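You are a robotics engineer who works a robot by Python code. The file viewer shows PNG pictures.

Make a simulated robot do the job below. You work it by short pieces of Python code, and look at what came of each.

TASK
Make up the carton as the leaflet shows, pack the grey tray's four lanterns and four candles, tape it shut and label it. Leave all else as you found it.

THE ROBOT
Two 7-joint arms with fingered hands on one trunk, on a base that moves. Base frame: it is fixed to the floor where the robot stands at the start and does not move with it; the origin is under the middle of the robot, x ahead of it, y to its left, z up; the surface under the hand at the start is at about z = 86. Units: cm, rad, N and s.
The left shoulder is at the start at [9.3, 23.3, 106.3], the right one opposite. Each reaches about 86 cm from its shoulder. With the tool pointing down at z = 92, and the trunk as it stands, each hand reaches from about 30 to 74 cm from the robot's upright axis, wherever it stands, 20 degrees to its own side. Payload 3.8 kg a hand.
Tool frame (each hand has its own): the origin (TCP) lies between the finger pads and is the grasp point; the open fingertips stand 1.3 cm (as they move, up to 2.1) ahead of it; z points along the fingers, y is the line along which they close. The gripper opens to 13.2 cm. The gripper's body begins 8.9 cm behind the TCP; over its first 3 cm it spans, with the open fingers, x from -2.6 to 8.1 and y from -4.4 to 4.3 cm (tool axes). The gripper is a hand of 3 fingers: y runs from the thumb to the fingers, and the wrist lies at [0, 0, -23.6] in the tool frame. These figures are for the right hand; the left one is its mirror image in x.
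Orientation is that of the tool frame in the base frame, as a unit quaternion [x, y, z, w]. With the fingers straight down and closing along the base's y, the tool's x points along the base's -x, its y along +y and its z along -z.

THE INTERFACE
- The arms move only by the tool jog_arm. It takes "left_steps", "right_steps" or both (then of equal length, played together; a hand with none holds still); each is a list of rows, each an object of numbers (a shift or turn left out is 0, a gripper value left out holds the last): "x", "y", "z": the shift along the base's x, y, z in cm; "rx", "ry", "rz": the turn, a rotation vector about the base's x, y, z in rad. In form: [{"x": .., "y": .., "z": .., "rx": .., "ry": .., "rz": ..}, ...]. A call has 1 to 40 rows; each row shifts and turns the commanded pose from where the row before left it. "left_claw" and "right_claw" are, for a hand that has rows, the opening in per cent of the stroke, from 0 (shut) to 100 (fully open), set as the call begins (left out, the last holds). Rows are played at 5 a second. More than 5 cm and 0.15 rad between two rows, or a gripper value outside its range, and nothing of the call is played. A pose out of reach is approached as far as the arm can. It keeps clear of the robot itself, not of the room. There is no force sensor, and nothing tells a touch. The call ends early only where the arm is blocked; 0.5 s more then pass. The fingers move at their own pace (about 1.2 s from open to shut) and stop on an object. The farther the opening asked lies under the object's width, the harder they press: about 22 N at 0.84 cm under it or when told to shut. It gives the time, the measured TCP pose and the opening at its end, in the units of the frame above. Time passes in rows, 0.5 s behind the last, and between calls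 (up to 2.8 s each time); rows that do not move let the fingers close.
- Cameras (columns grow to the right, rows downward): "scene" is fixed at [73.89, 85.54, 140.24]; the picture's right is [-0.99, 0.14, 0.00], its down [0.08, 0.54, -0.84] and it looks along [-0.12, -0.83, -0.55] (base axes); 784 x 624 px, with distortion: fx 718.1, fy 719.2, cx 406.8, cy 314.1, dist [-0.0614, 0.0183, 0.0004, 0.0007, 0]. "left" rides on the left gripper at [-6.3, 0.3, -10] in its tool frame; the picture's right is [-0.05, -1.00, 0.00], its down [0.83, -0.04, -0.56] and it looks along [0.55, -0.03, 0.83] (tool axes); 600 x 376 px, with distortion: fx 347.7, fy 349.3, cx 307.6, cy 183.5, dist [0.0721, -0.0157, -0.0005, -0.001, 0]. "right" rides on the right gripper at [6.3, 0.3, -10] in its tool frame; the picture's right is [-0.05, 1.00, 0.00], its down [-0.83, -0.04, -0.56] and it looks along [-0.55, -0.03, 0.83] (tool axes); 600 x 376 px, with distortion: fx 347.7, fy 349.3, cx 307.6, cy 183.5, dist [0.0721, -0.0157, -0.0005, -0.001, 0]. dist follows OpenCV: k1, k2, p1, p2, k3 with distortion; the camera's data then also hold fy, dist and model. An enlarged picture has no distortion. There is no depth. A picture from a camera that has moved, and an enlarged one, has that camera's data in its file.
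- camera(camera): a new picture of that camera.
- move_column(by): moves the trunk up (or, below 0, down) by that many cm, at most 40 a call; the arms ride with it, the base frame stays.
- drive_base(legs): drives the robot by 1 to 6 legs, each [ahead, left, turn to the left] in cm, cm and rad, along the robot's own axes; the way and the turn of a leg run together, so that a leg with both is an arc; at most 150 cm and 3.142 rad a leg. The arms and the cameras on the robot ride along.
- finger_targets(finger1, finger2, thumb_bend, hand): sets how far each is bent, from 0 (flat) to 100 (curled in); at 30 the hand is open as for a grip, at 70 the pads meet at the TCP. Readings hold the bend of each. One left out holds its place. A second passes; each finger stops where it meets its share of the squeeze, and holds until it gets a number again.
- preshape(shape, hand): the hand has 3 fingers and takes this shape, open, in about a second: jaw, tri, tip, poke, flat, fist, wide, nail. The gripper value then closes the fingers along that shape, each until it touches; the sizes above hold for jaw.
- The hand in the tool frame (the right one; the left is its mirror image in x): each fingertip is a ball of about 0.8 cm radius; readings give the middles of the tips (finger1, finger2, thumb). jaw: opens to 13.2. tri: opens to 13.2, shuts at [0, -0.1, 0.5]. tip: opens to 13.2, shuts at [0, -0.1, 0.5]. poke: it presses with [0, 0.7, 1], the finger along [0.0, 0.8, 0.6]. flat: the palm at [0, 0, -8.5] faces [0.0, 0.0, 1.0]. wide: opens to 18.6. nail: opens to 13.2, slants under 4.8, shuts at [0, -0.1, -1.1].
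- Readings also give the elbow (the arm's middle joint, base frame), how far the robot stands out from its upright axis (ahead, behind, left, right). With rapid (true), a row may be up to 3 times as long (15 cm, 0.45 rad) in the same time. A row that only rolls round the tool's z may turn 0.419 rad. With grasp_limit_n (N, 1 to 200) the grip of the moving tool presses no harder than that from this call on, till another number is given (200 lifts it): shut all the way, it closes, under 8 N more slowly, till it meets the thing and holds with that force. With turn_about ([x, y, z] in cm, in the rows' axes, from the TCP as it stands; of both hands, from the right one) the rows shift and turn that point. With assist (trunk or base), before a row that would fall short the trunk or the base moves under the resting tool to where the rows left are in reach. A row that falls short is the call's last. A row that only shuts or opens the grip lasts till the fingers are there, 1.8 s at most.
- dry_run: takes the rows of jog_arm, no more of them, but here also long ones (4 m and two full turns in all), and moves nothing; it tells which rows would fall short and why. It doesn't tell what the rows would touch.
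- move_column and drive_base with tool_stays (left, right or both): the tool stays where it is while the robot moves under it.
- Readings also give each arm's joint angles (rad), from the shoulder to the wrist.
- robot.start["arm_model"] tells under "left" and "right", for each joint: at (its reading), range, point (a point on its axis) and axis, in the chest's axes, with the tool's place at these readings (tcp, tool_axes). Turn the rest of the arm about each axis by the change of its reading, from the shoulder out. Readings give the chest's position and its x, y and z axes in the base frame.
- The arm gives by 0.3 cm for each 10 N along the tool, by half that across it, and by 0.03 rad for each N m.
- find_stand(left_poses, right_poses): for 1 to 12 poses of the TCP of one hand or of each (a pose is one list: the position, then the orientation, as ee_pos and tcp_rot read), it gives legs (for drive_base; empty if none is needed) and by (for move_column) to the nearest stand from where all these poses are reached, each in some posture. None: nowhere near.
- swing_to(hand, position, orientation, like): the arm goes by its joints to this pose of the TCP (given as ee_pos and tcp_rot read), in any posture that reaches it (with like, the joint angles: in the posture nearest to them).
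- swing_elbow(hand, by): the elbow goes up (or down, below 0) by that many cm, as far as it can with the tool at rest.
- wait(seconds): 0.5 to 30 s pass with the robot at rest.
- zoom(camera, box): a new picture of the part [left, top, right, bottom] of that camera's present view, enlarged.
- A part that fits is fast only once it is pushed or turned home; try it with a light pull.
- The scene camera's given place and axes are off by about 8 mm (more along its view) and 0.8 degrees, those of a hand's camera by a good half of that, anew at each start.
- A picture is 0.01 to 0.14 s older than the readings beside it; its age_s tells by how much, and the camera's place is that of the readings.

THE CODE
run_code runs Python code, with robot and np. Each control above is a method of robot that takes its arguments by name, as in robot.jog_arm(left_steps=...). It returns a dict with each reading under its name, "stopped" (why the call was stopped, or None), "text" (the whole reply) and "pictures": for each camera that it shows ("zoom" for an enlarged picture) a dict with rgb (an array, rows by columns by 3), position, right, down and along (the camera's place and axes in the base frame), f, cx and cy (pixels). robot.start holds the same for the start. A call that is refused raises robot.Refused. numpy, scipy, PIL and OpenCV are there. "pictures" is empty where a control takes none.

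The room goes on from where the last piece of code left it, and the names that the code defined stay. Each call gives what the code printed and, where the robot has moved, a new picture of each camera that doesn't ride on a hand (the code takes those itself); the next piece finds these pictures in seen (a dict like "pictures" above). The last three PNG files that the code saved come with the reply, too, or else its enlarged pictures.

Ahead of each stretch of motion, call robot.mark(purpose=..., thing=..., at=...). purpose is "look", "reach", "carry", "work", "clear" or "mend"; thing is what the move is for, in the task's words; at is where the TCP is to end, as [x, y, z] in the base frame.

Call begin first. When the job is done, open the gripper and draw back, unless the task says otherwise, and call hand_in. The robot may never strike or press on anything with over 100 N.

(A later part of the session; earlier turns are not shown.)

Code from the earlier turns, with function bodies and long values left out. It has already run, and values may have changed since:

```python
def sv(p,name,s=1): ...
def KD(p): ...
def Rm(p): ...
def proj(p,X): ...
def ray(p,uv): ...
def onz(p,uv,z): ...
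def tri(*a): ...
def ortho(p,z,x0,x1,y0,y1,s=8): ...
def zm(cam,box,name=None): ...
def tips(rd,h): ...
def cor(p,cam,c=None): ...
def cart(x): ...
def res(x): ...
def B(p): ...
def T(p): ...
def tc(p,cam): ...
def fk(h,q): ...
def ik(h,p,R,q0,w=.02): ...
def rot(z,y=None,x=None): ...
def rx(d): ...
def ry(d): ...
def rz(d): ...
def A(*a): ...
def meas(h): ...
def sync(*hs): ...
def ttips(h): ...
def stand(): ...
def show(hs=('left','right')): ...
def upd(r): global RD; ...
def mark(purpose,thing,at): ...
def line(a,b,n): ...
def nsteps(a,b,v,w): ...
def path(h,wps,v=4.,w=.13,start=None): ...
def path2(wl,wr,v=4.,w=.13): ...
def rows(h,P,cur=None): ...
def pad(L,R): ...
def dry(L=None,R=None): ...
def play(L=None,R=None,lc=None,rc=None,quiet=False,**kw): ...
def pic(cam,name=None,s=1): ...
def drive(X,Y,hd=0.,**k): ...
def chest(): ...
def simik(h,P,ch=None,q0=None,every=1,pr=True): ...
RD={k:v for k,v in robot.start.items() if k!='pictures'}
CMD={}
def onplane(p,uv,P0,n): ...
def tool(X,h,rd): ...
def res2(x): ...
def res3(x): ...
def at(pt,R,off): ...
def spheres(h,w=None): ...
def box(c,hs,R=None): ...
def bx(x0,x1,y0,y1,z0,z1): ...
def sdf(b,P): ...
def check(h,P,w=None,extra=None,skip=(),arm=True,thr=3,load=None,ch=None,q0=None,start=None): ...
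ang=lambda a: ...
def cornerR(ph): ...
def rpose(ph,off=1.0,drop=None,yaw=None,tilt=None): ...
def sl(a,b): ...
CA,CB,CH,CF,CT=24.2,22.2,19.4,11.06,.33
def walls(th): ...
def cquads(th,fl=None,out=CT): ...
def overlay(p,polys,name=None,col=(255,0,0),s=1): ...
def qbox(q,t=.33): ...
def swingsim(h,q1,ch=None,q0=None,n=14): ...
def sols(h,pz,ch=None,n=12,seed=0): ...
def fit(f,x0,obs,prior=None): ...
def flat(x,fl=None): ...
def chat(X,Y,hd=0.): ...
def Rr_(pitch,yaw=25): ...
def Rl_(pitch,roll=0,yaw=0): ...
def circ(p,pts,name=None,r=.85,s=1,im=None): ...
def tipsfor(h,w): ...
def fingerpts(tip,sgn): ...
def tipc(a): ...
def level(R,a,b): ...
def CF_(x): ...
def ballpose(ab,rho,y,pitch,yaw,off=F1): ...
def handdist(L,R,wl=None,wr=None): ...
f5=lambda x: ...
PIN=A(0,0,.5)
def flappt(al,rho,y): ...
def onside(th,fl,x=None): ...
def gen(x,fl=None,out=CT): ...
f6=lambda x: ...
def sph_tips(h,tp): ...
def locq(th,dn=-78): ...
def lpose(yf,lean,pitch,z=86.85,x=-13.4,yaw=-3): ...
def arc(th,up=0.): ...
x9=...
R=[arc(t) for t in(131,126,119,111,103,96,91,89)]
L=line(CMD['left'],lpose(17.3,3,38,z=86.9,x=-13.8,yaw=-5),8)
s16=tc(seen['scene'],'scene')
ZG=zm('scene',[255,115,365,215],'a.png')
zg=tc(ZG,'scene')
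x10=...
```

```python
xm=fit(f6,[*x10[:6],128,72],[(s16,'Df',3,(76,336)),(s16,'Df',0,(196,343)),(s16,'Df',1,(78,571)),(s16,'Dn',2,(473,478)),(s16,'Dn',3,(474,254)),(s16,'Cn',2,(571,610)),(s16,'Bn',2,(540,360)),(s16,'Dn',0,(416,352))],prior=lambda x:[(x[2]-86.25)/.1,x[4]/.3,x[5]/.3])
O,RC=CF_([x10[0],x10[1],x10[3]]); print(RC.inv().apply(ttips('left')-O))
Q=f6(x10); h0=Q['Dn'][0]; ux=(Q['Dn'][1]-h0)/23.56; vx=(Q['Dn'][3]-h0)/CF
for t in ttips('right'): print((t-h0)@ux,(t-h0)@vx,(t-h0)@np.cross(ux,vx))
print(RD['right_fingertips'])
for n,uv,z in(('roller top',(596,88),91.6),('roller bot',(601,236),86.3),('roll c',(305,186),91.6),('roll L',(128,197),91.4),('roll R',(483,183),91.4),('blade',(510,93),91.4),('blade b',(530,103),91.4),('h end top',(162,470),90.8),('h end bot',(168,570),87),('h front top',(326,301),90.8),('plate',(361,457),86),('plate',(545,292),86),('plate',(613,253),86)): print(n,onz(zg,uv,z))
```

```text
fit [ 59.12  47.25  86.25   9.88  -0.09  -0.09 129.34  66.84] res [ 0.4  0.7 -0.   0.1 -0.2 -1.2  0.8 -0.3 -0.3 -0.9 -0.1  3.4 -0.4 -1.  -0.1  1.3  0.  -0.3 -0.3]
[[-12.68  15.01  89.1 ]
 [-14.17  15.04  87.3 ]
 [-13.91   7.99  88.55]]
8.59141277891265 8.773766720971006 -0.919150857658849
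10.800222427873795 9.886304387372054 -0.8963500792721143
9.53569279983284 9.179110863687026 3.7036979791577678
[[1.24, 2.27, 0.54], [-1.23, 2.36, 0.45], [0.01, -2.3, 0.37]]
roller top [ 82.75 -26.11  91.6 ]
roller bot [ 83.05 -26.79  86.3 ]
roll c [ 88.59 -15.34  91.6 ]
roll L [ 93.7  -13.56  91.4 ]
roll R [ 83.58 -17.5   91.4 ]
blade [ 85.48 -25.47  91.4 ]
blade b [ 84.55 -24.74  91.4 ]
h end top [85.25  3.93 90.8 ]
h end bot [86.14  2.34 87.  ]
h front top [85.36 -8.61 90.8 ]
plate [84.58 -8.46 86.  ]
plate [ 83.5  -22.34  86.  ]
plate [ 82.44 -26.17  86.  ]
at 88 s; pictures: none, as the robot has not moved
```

```python
pr,RRg=CMD['right']; pn=pr-vx*1.7+np.cross(ux,vx)*-.9
L=[lpose(15.1,3,38,z=87.7,x=-14.1),lpose(16.8,3,38,z=88.2,x=-13.6),lpose(18.6,3,38,z=87.8,x=-13),lpose(18.6,3,38,z=87.2,x=-13),lpose(18.6,3,38,z=86.7,x=-13)]
R=line(CMD['right'],(pn,RRg),3)
mark('work','carton',pn); play(L,R,quiet=True); play(R=[R[-1]],rc=0)
PR0=CMD['right'][0]; TH0=82.
ths=[85,91,98,105,112,119,125,130,134,137,138.5]
R=[arc(t) for t in ths]; L=[lpose(18.6,np.interp(t,[100,138],[3,11]),np.interp(t,[100,138],[38,35]),z=86.7,x=-13) for t in ths]
if 'every row' in dry(L,R):
    play(L,R); Sa=tc(pic('scene'),'scene'); L9=pic('left','a.png',1.5)
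```

```text
t 91.1 stopped None stand [-10.24  53.51   0.  ]
right [ 46.19  51.87 116.26] err [-0.28 -0.16  0.08] rerr [ 0.16 -0.01 -0.07] w 0.86 q [ 1.65  0.62 -0.73  1.19  1.56 -1.61 -2.41] elb [ 23.73  23.02 122.74]
every row is in reach
left fingertips at the last pose, as now bent (base frame): [[65.0, 42.8, 88.6], [63.6, 42.7, 86.6], [62.3, 36.2, 89.0]]
right fingertips at the last pose, as now bent (base frame): [[65.5, 49.4, 107.6], [65.7, 51.5, 108.6], [66.9, 49.9, 108.8]]
t 93.8 stopped None stand [-10.24  53.5    0.  ]
left [43.42 60.37 89.03] err [-0.03 -0.12  0.43] rerr [ 0.6  -0.43 -0.32] w 5.2 q [ 1.62  0.67 -1.89  1.94 -2.83  1.29  0.76] elb [ 22.97  85.4  119.58]
right [ 42.86  71.51 109.73] err [-0.58  0.    0.82] rerr [ 0.66 -0.09  0.19] w 0.87 q [ 1.73  0.2  -0.87  0.96  1.42 -1.4  -2.25] elb [ 23.56  37.   121.39]
at 94 s; pictures: scene, a.png
```

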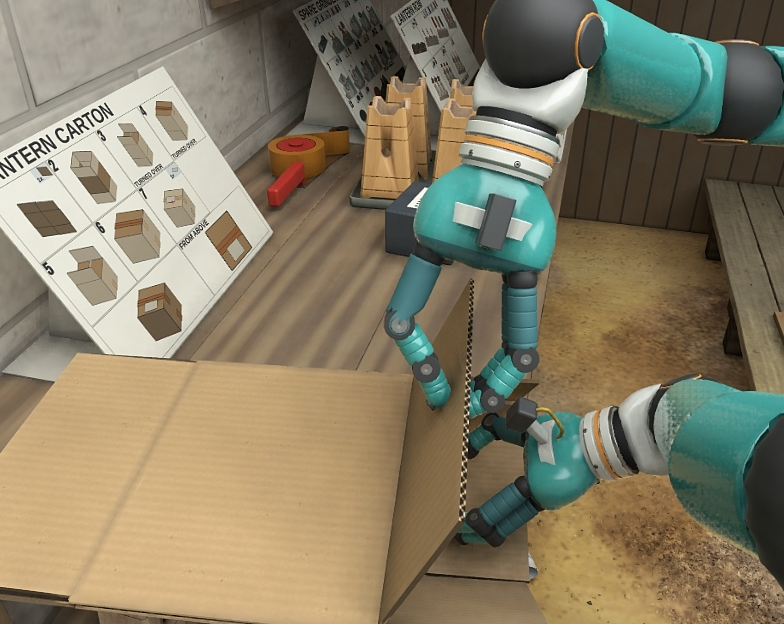

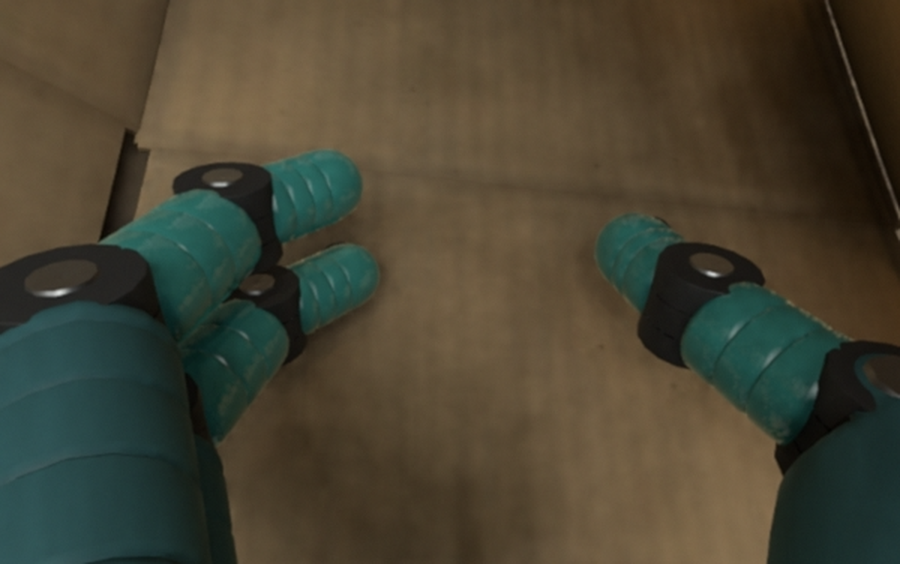

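```python
l9=tc(L9,'left')
xm2=fit(f6,xm,[(Sa,'Df',3,(76,353)),(Sa,'Df',0,(194,362)),(Sa,'Df',1,(70,595)),(Sa,'Dn',2,(463,518)),(Sa,'Dn',3,(472,280)),(Sa,'Bn',2,(538,383)),(Sa,'Dn',0,(411,375)),(Sa,'An',2,(528,581)),(l9,'An',1,A(149,149)/1.5)],prior=lambda x:[(x[2]-86.25)/.1,x[4]/.3,x[5]/.3])
```

```text
fit [ 59.    46.65  86.31   8.67  -0.04  -0.   135.28  66.1 ] res [ 0.1  1.   0.   0.4 -1.1 -0.4  0.2 -0.2  0.2 -0.9 -0.3 -0.6  1.3  1.1 -0.3  1.1  0.6  0.2  0.6 -0.1 -0. ]
at 94 s; pictures: none, as the robot has not moved
```

```python
p,_=CMD['right']; pm=p+RC.apply([0,1.0,-.3])
R=[(pm,RRg),(pm,RRg)]+[arc(t,up=u) for t,u in((136,.7),(130,.5),(122,.35),(113,.2),(104,.1),(97,0),(92,0),(90.5,0))]
L=[CMD['left']]*2+line(CMD['left'],lpose(18.6,3,38,z=86.9,x=-13),8)
mark('work','carton',R[-1][0]); play(L,R,quiet=True)
p,_=CMD['right']; n=RC.apply([-.95,0,-.3])
mark('clear','carton',p+n*2)
play(R=[(p,RRg),(p+n*.7,RRg),(p+n*1.5,RRg),(p+n*2.2,RRg)],rc=55)
R9=pic('right','b.png',1.5)
```

```text
t 98.5 stopped None stand [-10.24  53.51   0.  ]
right [ 43.7   54.83 115.62] err [-0.19 -0.12 -0.12] rerr [ 0.13 -0.1  -0.19] w 7.25 q [ 1.63  0.6  -0.74  1.3   1.55 -1.59 -2.29] elb [ 23.33  23.88 122.25]
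at 99 s; pictures: scene, b.png
```

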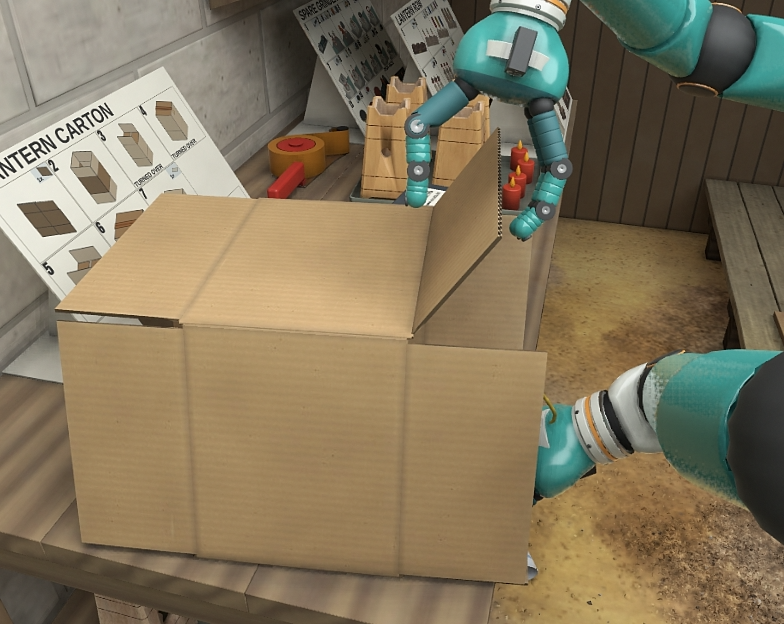

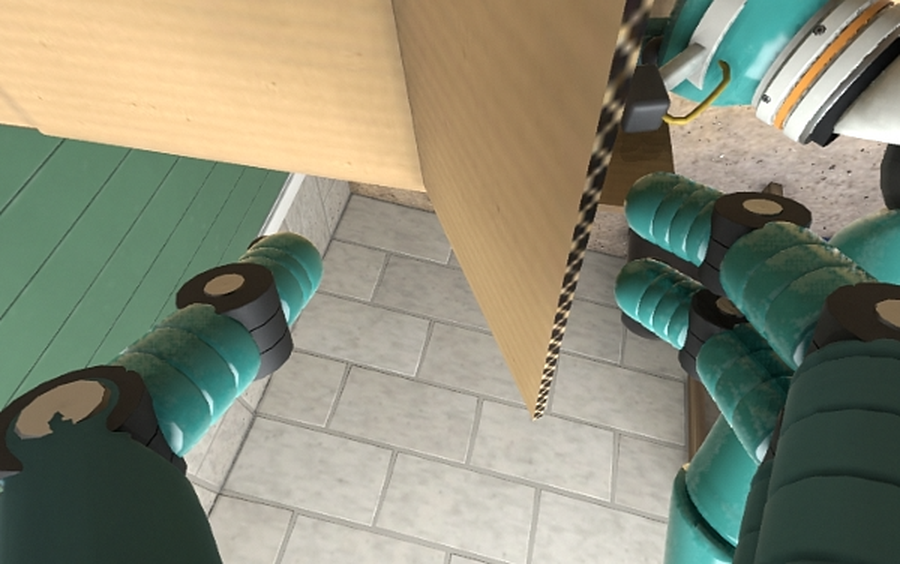

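```python
s17=tc(seen['scene'],'scene'); r9=tc(R9,'right')
x11=fit(f6,x10,[(s17,'Df',3,(163,193)),(s17,'Df',2,(54,309)),(s17,'Af',2,(80,542)),(s17,'Df',1,(179,320)),(s17,'Cn',2,(546,353)),(s17,'Cn',1,(408,344)),(s17,'Dn',2,(499,236)),(s17,'Dn',3,(498,128)),(s17,'Cn',3,(526,584)),(s17,'Cf',2,(57,322)),(r9,'Dn',2,A(535,419)/1.5),(r9,'Dn',1,A(427,192)/1.5)],prior=lambda x:[(x[2]-86.25)/.1,x[4]/.3,x[5]/.3])
overlay(s17,f6(x11).values(),'c.png',s=1.5);
```

```text
fit [58.82 46.71 86.23  8.07 -0.02 -0.04 72.43 55.76] res [-1.2  0.9  0.4  0.5  1.3  0.1 -0.  -1.1  0.2  0.1 -0.9 -0.   0.1 -0.2  0.3 -0.9 -1.9  1.2 -0.3 -1.1  0.5  0.8  0.4 -0.7 -0.2 -0.1 -0.1]
at 99 s; pictures: c.png
```

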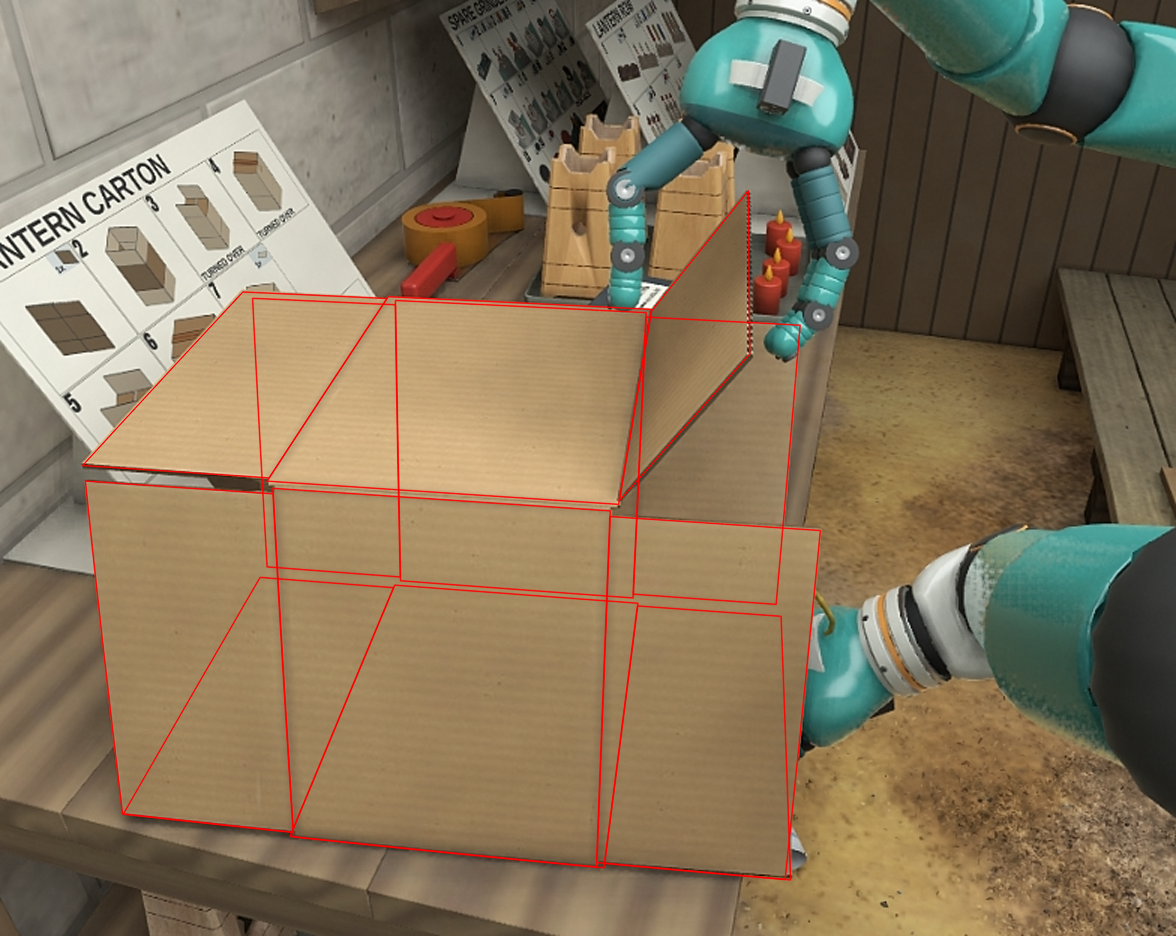

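```python
L9=pic('left','a.png',1.5)
O,RC=CF_([x11[0],x11[1],x11[3]]); print(RC.inv().apply(ttips('left')-O))
def dpin(th,al,rho,y):
    a=np.radians(al); t=np.radians(th); return O+RC.apply([-9.7-rho*np.cos(a)+.17*np.sin(a),-CB*np.cos(t)+y,86.3+CB*np.sin(t)+rho*np.sin(a)+.17*np.cos(a)])
RRg=RC*Rr_(72,22)
Rapp=path('right',[at(dpin(72.4,66,7.3,4.5),RRg,PIN)],v=3)
ths=[76,82,89,96,103,110,117,123,128,131,136,142,148,152,155]
R=[at(dpin(t,np.interp(t,[72,90],[66,73]),7.3,4.5),RRg,PIN) for t in ths]
check('right',Rapp+R); dry(R=Rapp+R)
```

```text
[[-11.92  18.92  89.05]
 [-13.28  18.86  87.16]
 [-13.01  11.87  88.53]]
right 20 rows; ik err 0.00 q [ 1.76  0.33 -1.25  1.14  1.56 -1.13 -2.17] {}
every row is in reach
right fingertips at the last pose, as now bent (base frame): [[62.2, 47.8, 100.9], [62.5, 50.0, 101.7], [70.6, 46.8, 104.1]]
at 99 s; pictures: scene, a.png
```

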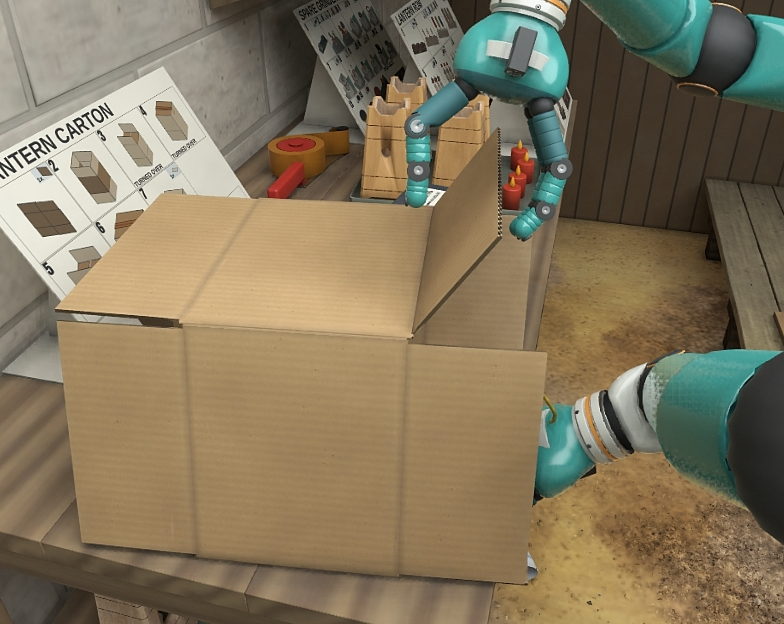

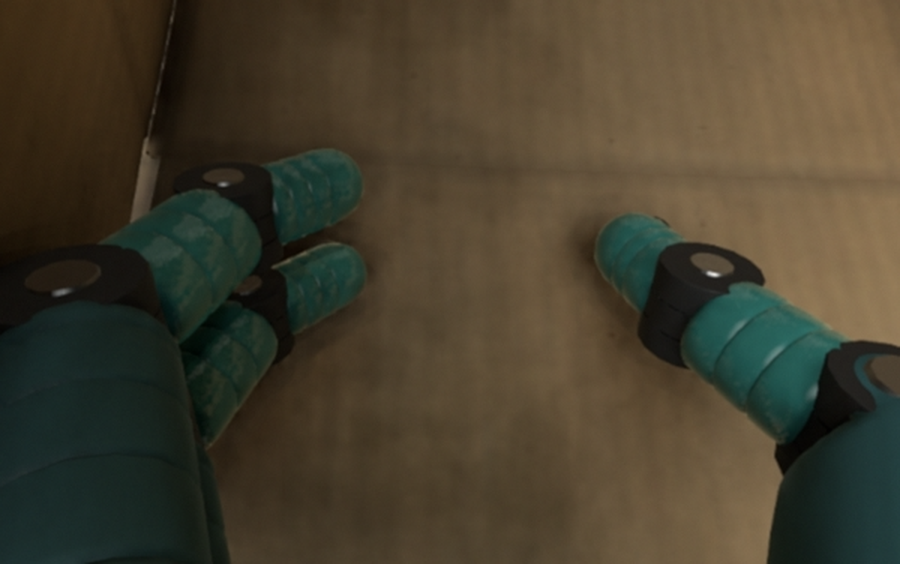

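```python
Rapp=path('right',[at(dpin(72.4,58,7.3,4.5),RC*Rr_(68,22),PIN)],v=3)
mark('reach','carton flap',Rapp[-1][0]); play(R=Rapp,quiet=True); play(R=[Rapp[-1]],rc=0)
ft=np.array(RD['right_fingertips']); print(ft); PINr=(ft[2]+(ft[0]+ft[1])/2)/2; print(PINr)
R9=pic('right','b.png',1.5)
```

```text
t 103.6 stopped None stand [-10.23  53.52   0.  ]
right [ 45.52  42.43 114.25] err [-0.17  0.    0.08] rerr [ 0.01 -0.27 -0.27] w 0.29 q [ 1.46  0.88 -0.68  1.51  1.53 -1.54 -2.45] elb [ 20.4   14.01 120.17]
[[ 1.21  0.83  0.42]
 [-1.13  0.92  0.38]
 [-0.05 -0.6   0.18]]
[-0.    0.14  0.29]
at 104 s; pictures: scene, b.png
```

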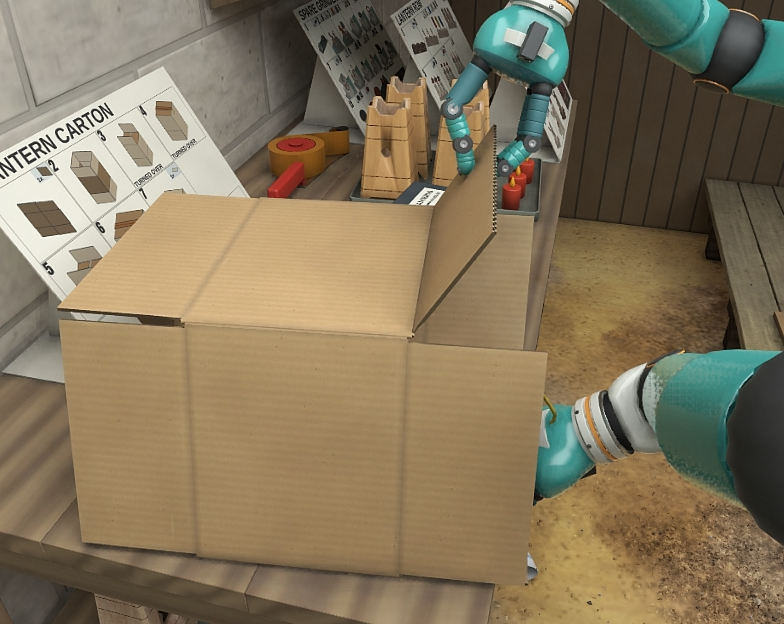

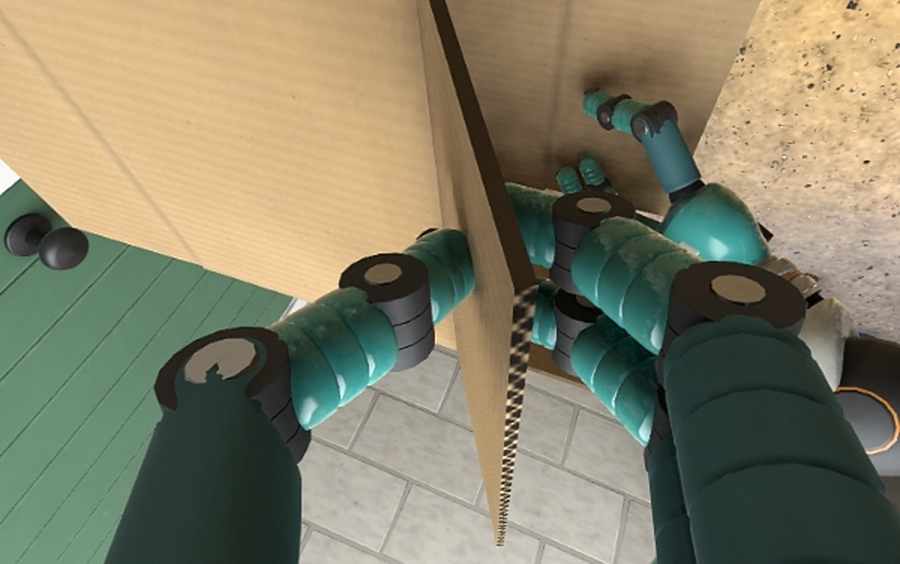

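```python
rho=7.15; RRg=RC*Rr_(70,22)
ths=[75,81,88,96,104,111,118,124,128,130]
R=[at(dpin(t,np.interp(t,[72,96],[58,73]),rho,4.5),RRg,PINr) for t in ths]
L=[lpose(18.8,np.interp(t,[100,130],[3,8]),np.interp(t,[100,130],[38,37]),z=86.75,x=-13.2) for t in ths]
L+=[lpose(18.8,8,37,z=87.7,x=-13.3),lpose(18.8,8,37,z=88.2,x=-15),lpose(19,8,39,z=88.3,x=-18),lpose(19.5,8,41,z=88.4,x=-21.5),lpose(20,8,43,z=88.6,x=-24),lpose(20.5,8,45,z=89,x=-25)]
R+=[R[-1]]*3+[at(dpin(t,73,rho,4.5),RRg,PINr) for t in(131,134,139,144,149,152.5,155)]
handdist(L,R)
if 'every row' in dry(L,R):
    mark('work','carton',R[-1][0]); play(L,R); Sa=tc(pic('scene'),'scene'); L9=pic('left','a.png',1.5); R9=pic('right','b.png',1.5)
```

```text
hands (6.44, 10, (np.int64(33), np.int64(2)))
every row is in reach
left fingertips at the last pose, as now bent (base frame): [[54.3, 46.8, 90.8], [52.7, 47.0, 89.0], [51.4, 40.4, 90.9]]
right fingertips at the last pose, as now bent (base frame): [[65.8, 47.0, 101.8], [65.9, 49.2, 102.5], [67.1, 47.7, 102.8]]
t 108.8 stopped None stand [-10.24  53.51   0.  ]
left [31.9  60.3  90.78] err [-0.07 -0.01  0.11] rerr [ 0.2  -0.08 -0.02] w 5.27 q [ 1.68  0.72 -1.85  2.29 -2.62  1.46  0.77] elb [ 22.67  86.09 121.75]
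right [ 43.25  69.58 105.52] err [-0.66  0.23  2.65] rerr [ 1.7  -5.29 -0.75] w 0.9 q [ 1.59  0.29 -0.96  1.29  1.18 -1.29 -2.09] elb [ 23.96  32.99 117.71]
at 109 s; pictures: scene, a.png, b.png
```

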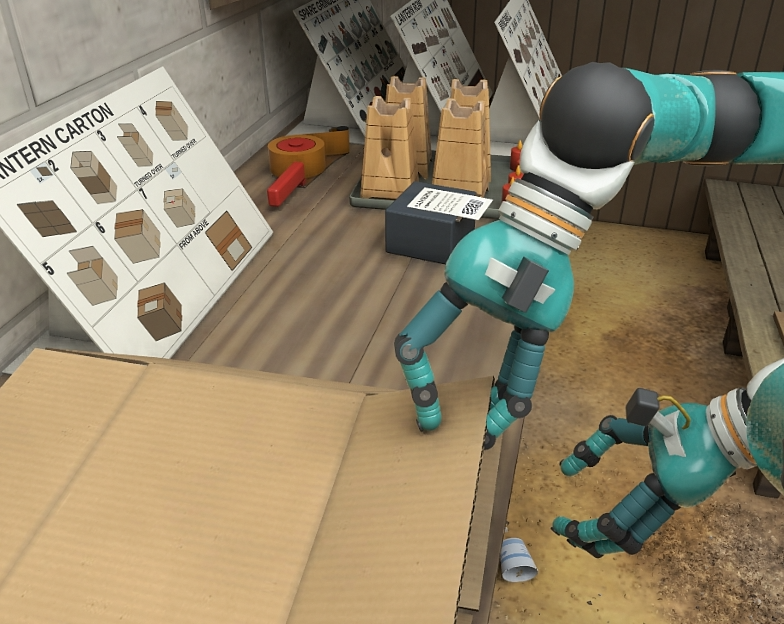

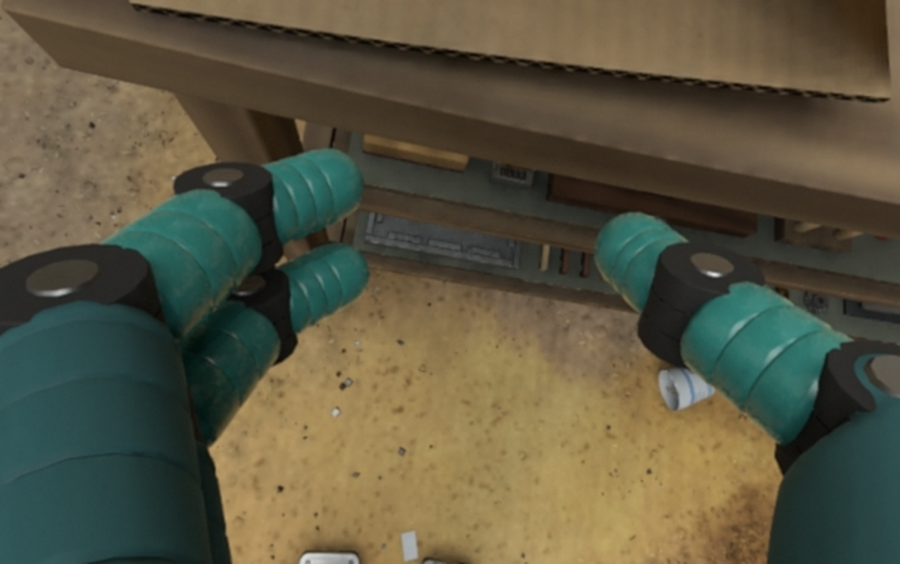

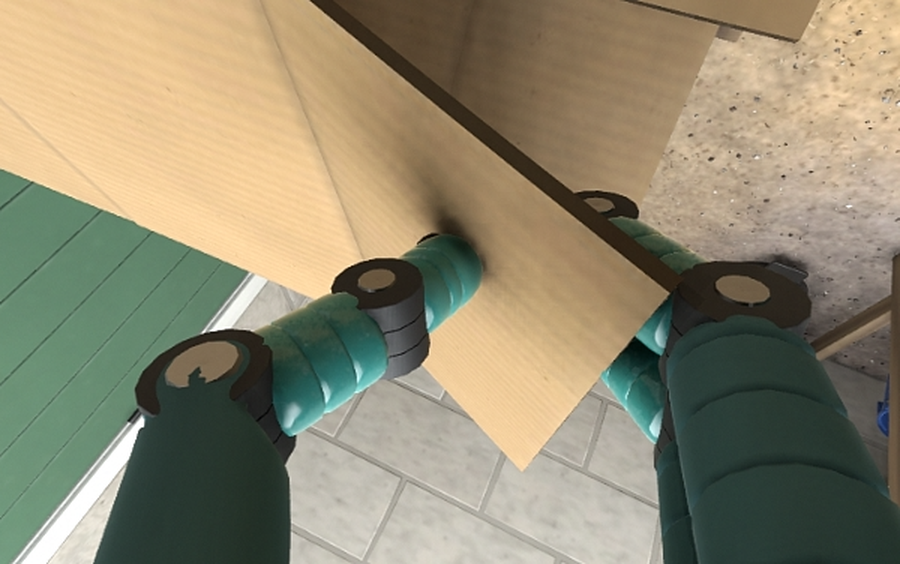

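```python
l9=tc(L9,'left'); r9=tc(R9,'right')
xm3=fit(f6,[62,46,86.25,8,0,0,140,25],[(Sa,'Df',3,(35,349)),(Sa,'Df',0,(149,364)),(Sa,'Dn',3,(493,377)),(Sa,'Dn',0,(364,395)),(l9,'An',2,A(134,8)/1.5),(l9,'An',3,A(888,100)/1.5),(r9,'Dn',3,A(667,293)/1.5),(r9,'Dn',2,A(523,471)/1.5),(Sa,'An',2,(477,609))])
overlay(Sa,f6(xm3).values(),'a.png',s=1.5); overlay(r9,f6(xm3).values(),'b.png',s=2); print(RD['right_fingertips'],ttips('right'))
print(f6(xm3)['A'],f6(xm3)['Af'],f6(xm3)['C'])
```

```text
fit [ 60.49  47.94  88.96   2.29   0.05  -6.14 135.61  20.63] res [ 0.2 -0.3 -1.8  0.2 -0.1 -0.1 -0.6 -0.1  0.2 -0.3 -0.4  1.4 -0.2  0.8  0.7 -0.2  0.2 -1. ]
[[1.27, 0.9, 0.39], [-1.19, 1.65, 0.71], [-0.02, -0.59, -0.05]] [[ 42.93  68.52 104.36]
 [ 41.68  70.77 104.64]
 [ 43.75  69.64 105.82]]
[[50.79 47.52 88.68]
 [49.82 71.56 86.1 ]
 [69.21 72.33 86.  ]
 [70.18 48.29 88.58]] [[70.16 48.61 88.55]
 [69.22 72.02 86.03]
 [80.27 72.46 85.97]
 [81.22 49.05 88.49]] [[50.22 71.82 86.16]
 [49.6  89.24 99.91]
 [68.17 89.98 99.81]
 [68.79 72.56 86.07]]
at 109 s; pictures: a.png, b.png
```

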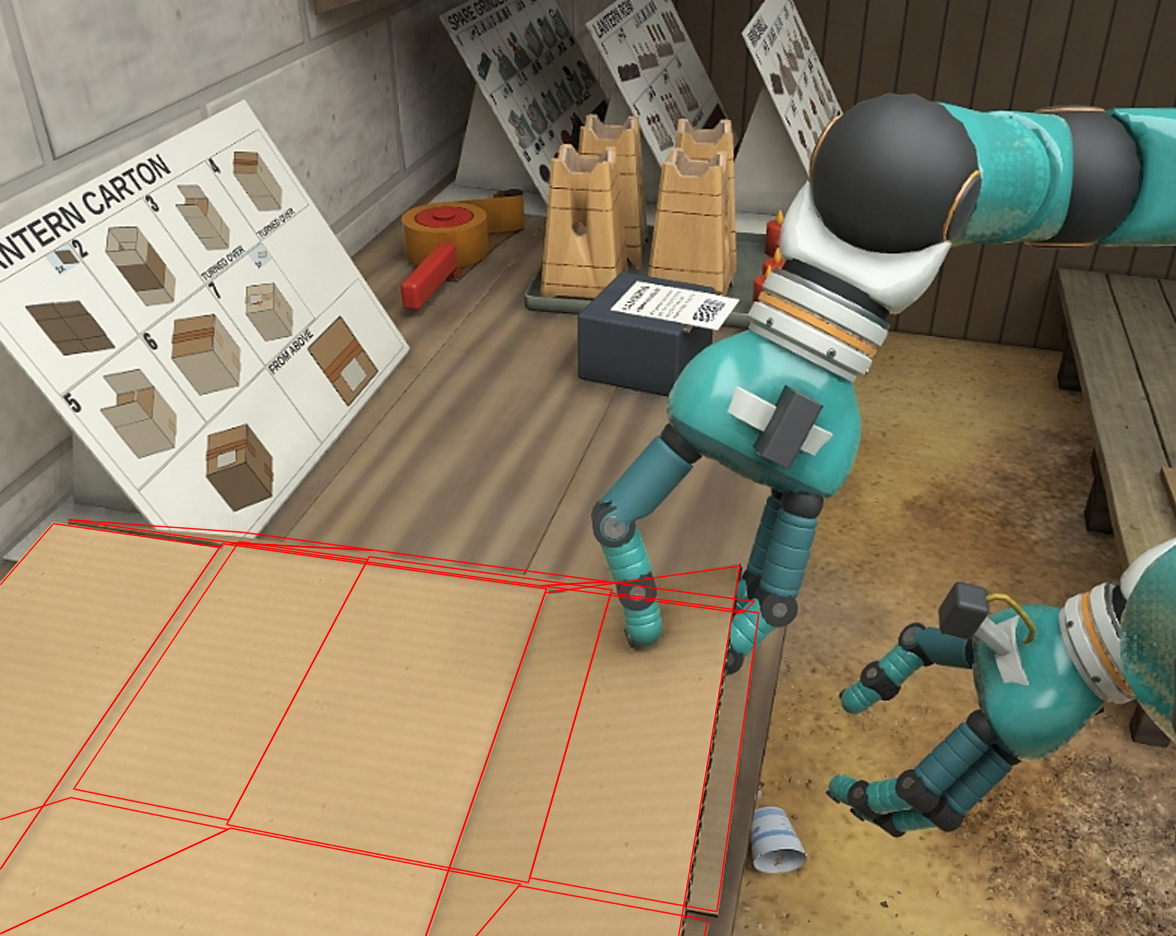

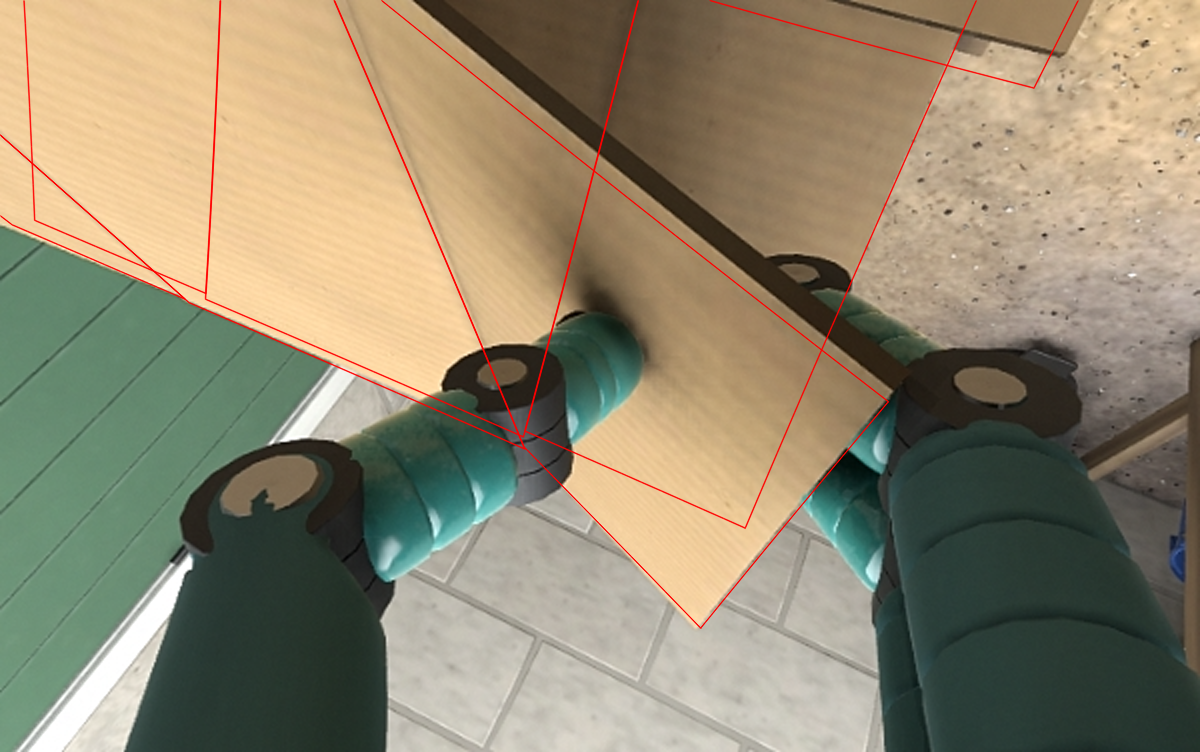

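```python
r=robot.camera(camera='scene'); print(r['text']); 
if 'right_ee_pos' in r: upd(r); show()
print(RD['text'])
```

```text
taken
time_s: 108.8
left_ee_pos: [52.25, 43.85, 90.78]
left_tcp_rot: [0.111, 0.915, -0.119, 0.369]
left_width: 5.27
left_shape: jaw
left_bend: [54.0, 54.0, 54.0]
left_fingertips: [[-1.17, 3.45, 0.48], [1.21, 3.44, 0.5], [0.02, -3.55, 0.4]]
left_joint angles: [1.679, 0.719, -1.854, 2.288, -2.62, 1.457, 0.771]
left_elbow: [53.41, 71.22, 121.75]
right_ee_pos: [66.26, 48.18, 105.52]
right_tcp_rot: [-0.615, 0.732, -0.053, 0.286]
right_width: 0.9
right_shape: jaw
right_bend: [70.0, 65.0, 68.0]
right_fingertips: [[1.27, 0.9, 0.39], [-1.19, 1.65, 0.71], [-0.02, -0.59, -0.05]]
right_joint angles: [1.592, 0.293, -0.958, 1.288, 1.18, -1.29, -2.094]
right_elbow: [34.62, 21.54, 117.71]
left joints allow a turn about the tool's z of: [4.712, -2.793]
right joints allow a turn about the tool's z of: [5.76, -0.873]
trunk travel left (down, up): [-48.1, 0.0]
robot x, y, heading: [10.66, 53.43, -0.385]
stands out: [58.0, 28.0, 40.1, 30.7]
chest position: [7.99, 54.13, 118.32]
chest axes: [[0.9205, -0.3737, -0.1142], [0.3763, 0.9265, 0.0013], [0.1053, -0.0441, 0.9935]]
at 109 s; pictures: none, as the robot has not moved
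```

```python
c,Rc=chest(); p,Rq,pts,_=fk('right',RD['right_joint angles']); print(c+Rc@p,meas('right')[0],CMD['right'][0],'wrist',c+Rc@pts[5])
print(ik('right',Rc.T@(CMD['right'][0]-c),Rc.T@CMD['right'][1].as_matrix(),np.array(RD['right_joint angles']),w=.2))
p,Rq,pts,_=fk('left',RD['left_joint angles']); print('left wrist',c+Rc@pts[5])
print(robot.dry_run(right_steps=[{'z':0}])['text']); print(B(ttips('right')))
zm('scene',[330,280,560,480],'a.png');
```

```text
[ 43.13  69.57 105.47] [ 43.25  69.58 105.52] [ 43.9   69.35 102.87] wrist [ 34.98  59.27 125.12]
(array([ 1.59,  0.24, -0.95,  1.14,  1.25, -1.3 , -2.2 ]), np.float64(0.0011698150670075916))
left wrist [ 14.96  61.15 107.19]
every row is in reach
right fingertips at the last pose, as now bent (base frame): [[65.7, 47.0, 101.7], [65.5, 49.5, 102.1], [67.1, 47.6, 103.0]]
[[ 65.56  47.32 104.36]
 [ 65.26  49.87 104.64]
 [ 66.75  48.05 105.82]]
at 109 s; pictures: scene, a.png
```

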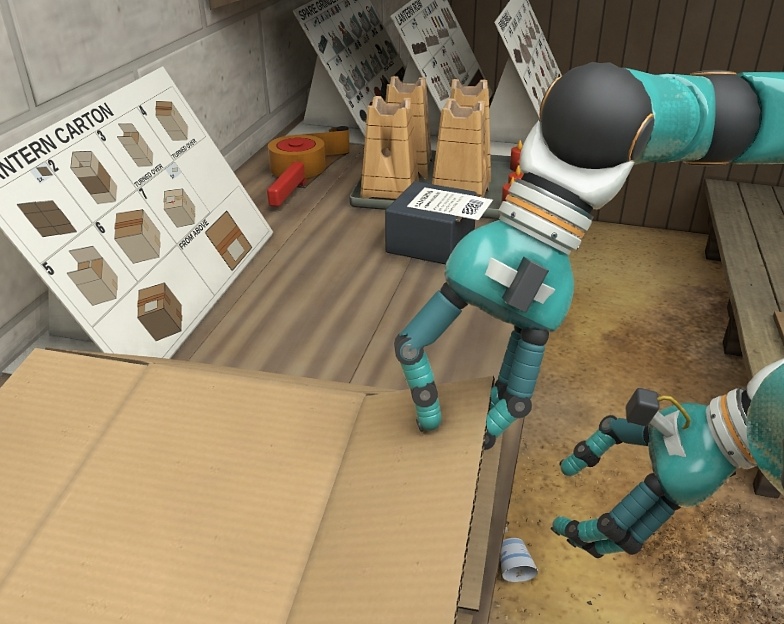

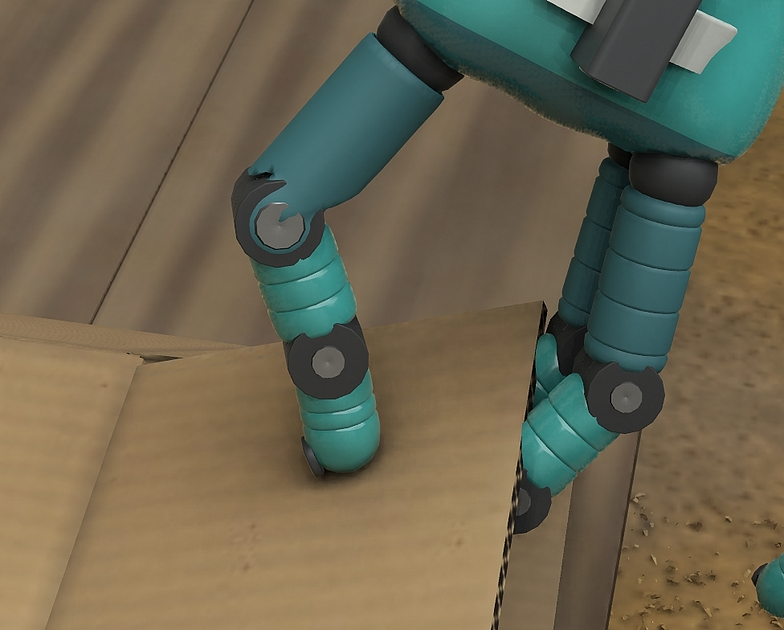

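```python
pm,Rmm=meas('right'); ft=np.array(RD['right_fingertips']); print(pm+Rmm.apply(PINr))
Q=f6(xm3); Lp=(Q['A'][1]+Q['A'][2])/2; RC=rz(2.6); O=A(Lp[0],Lp[1],0)-RC.apply([0,CA,0]); print(O)
h0=Q['Dn'][0]; ux=(Q['Dn'][1]-h0)/23.56; vx=(Q['Dn'][3]-h0)/CF; pin=pm+Rmm.apply(PINr); yp,rho=(pin-h0)@ux+.32,(pin-h0)@vx; print(yp,rho,(pin-h0)@np.cross(ux,vx))
RRg=RC*Rr_(60,22)
R=path('right',[at(dpin(133,30,rho,yp),RRg,PINr)],v=1,w=.06); print(R[-1][0])
mark('mend','carton',R[-1][0]); play(R=R); R9=pic('right','b.png',1.5)
```

```text
[ 43.22  69.7  105.22]
[60.61 47.77  0.  ]
4.7017651950024915 7.260257668636452 0.06687492518664048
[ 43.82  66.76 106.61]
t 110.3 stopped None stand [-10.24  53.51   0.  ]
right [ 43.49  66.74 106.92] err [-0.33 -0.02  0.31] rerr [ 0.16 -0.4   0.14] w 0.14 q [ 1.58  0.39 -0.97  1.48  1.07 -1.32 -1.93] elb [ 24.26  29.99 118.  ]
at 110 s; pictures: scene, b.png
```

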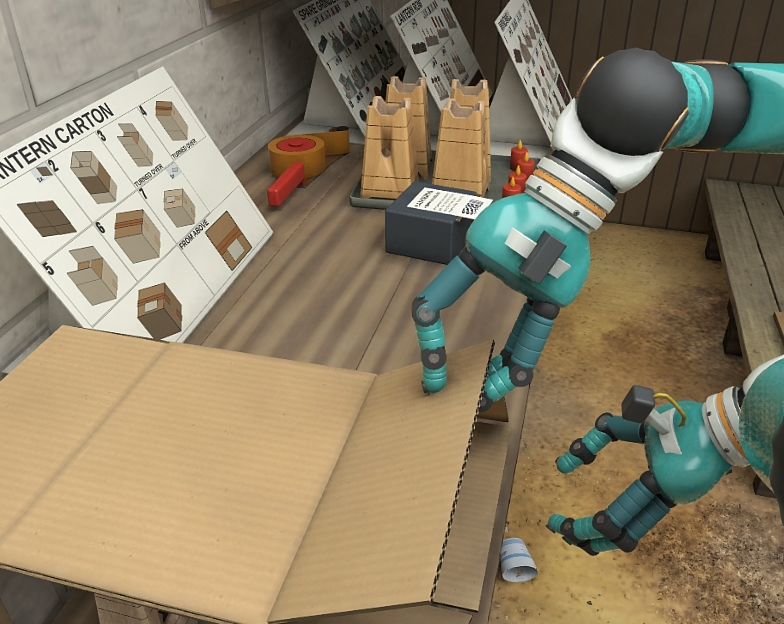

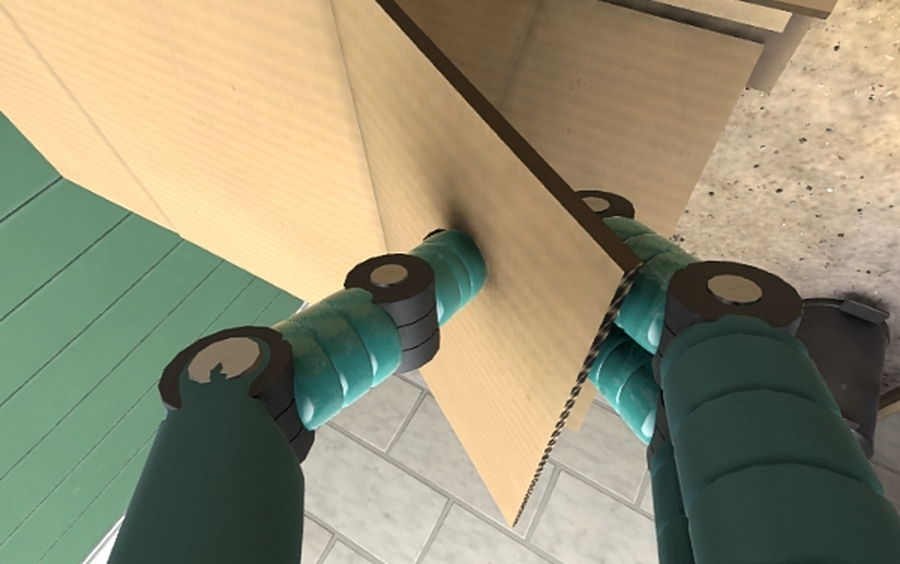

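```python
mark('work','carton',CMD['right'][0]); upd(robot.wait(seconds=6))
ths=[130,125,118,110,102,94,87,82,79]
R=[at(dpin(t,np.interp(t,[79,130],[48,32]),rho,yp),RRg,PINr) for t in ths]
play(R=R,quiet=True); Sa=tc(pic('scene'),'scene')
p,_=CMD['right']
mark('clear','carton',p); play(R=[(p,RRg),(p,RRg),(p+A(-.3,0,0),RRg)],rc=70)
R9=pic('right','b.png',1.5)
```

```text
t 120.9 stopped None stand [-10.23  53.52   0.  ]
right [ 45.8   47.3  113.94] err [-0.07 -0.17  0.04] rerr [ 0.11 -0.03 -0.03] w 9.05 q [ 1.47  0.84 -0.75  1.66  1.35 -1.42 -2.21] elb [ 20.82  15.04 119.97]
at 121 s; pictures: scene, b.png
```

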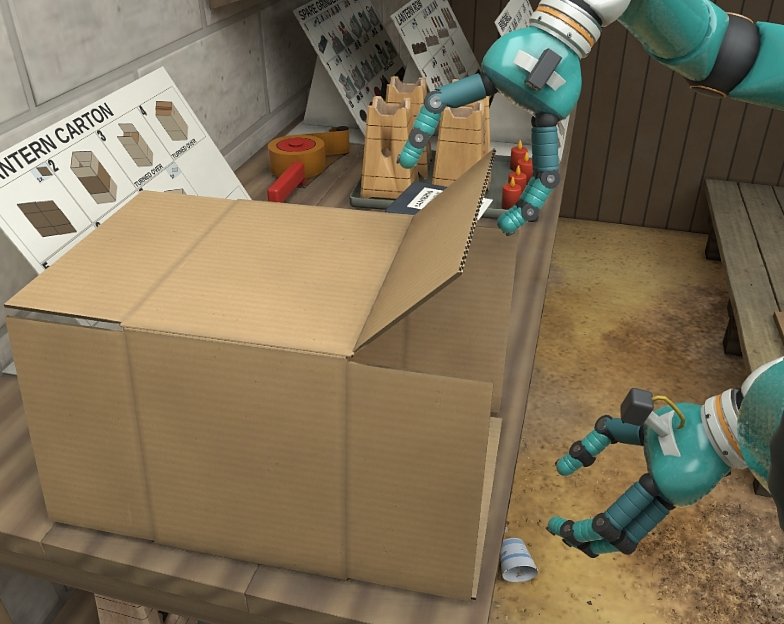

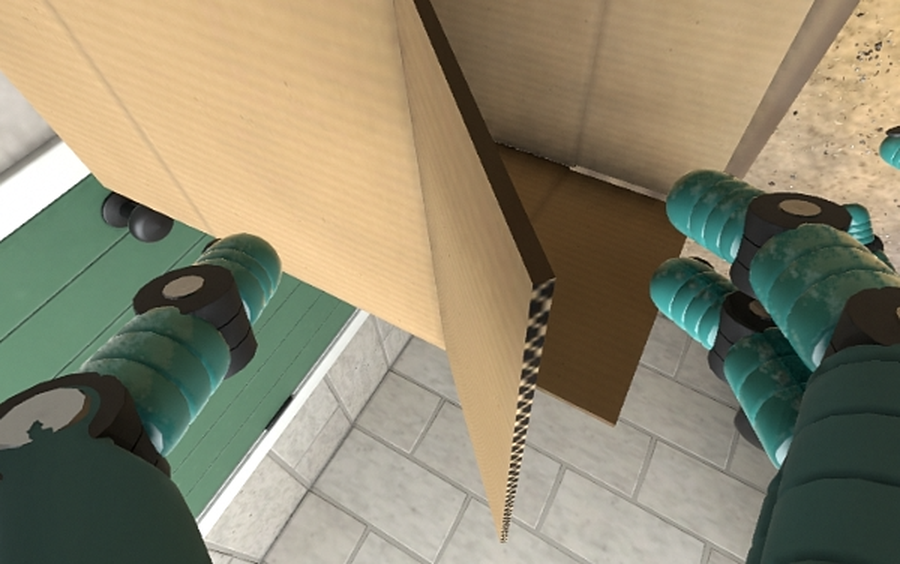

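```python
s18=tc(seen['scene'],'scene'); r9=tc(R9,'right')
x12=fit(f6,[60.5,48,86.25,2,0,0,75,45],[(s18,'Df',3,(142,191)),(s18,'Df',2,(4,303)),(s18,'Af',2,(48,520)),(s18,'Df',1,(122,323)),(s18,'Cn',2,(492,383)),(s18,'Cn',1,(348,361)),(s18,'Dn',2,(461,271)),(s18,'Dn',3,(493,149)),(s18,'Cn',3,(471,599)),(s18,'Cf',2,(6,317)),(r9,'Dn',2,A(502,542)/1.5),(r9,'Dn',1,A(445,348)/1.5),(r9,'Cn',2,A(616,426)/1.5)],prior=lambda x:[(x[2]-86.25)/.1,x[4]/.3,x[5]/.3])
overlay(s18,f6(x12).values(),'c.png',s=1.5); print({k:v for k,v in f6(x12).items() if k in('A','Af')})
```

```text
fit [61.04 47.   86.21  2.65 -0.03 -0.04 79.85 45.46] res [-0.   0.  -0.   1.2  1.1  0.3 -0.3 -1.6 -0.1 -1.5 -1.2  0.  -0.7 -0.1  0.2 -0.5 -1.2  0.5 -0.7 -0.7  1.2  0.5  1.8  0.1  0.5 -0.4 -0.4 -0.1 -0.1]
{'A': array([[51.36, 46.56, 85.87],
       [50.24, 70.73, 85.85],
       [69.62, 71.63, 85.86],
       [70.73, 47.45, 85.88]]), 'Af': array([[70.72, 47.77, 85.88],
       [69.63, 71.31, 85.86],
       [80.68, 71.82, 85.87],
       [81.77, 48.28, 85.89]])}
at 121 s; pictures: c.png
```

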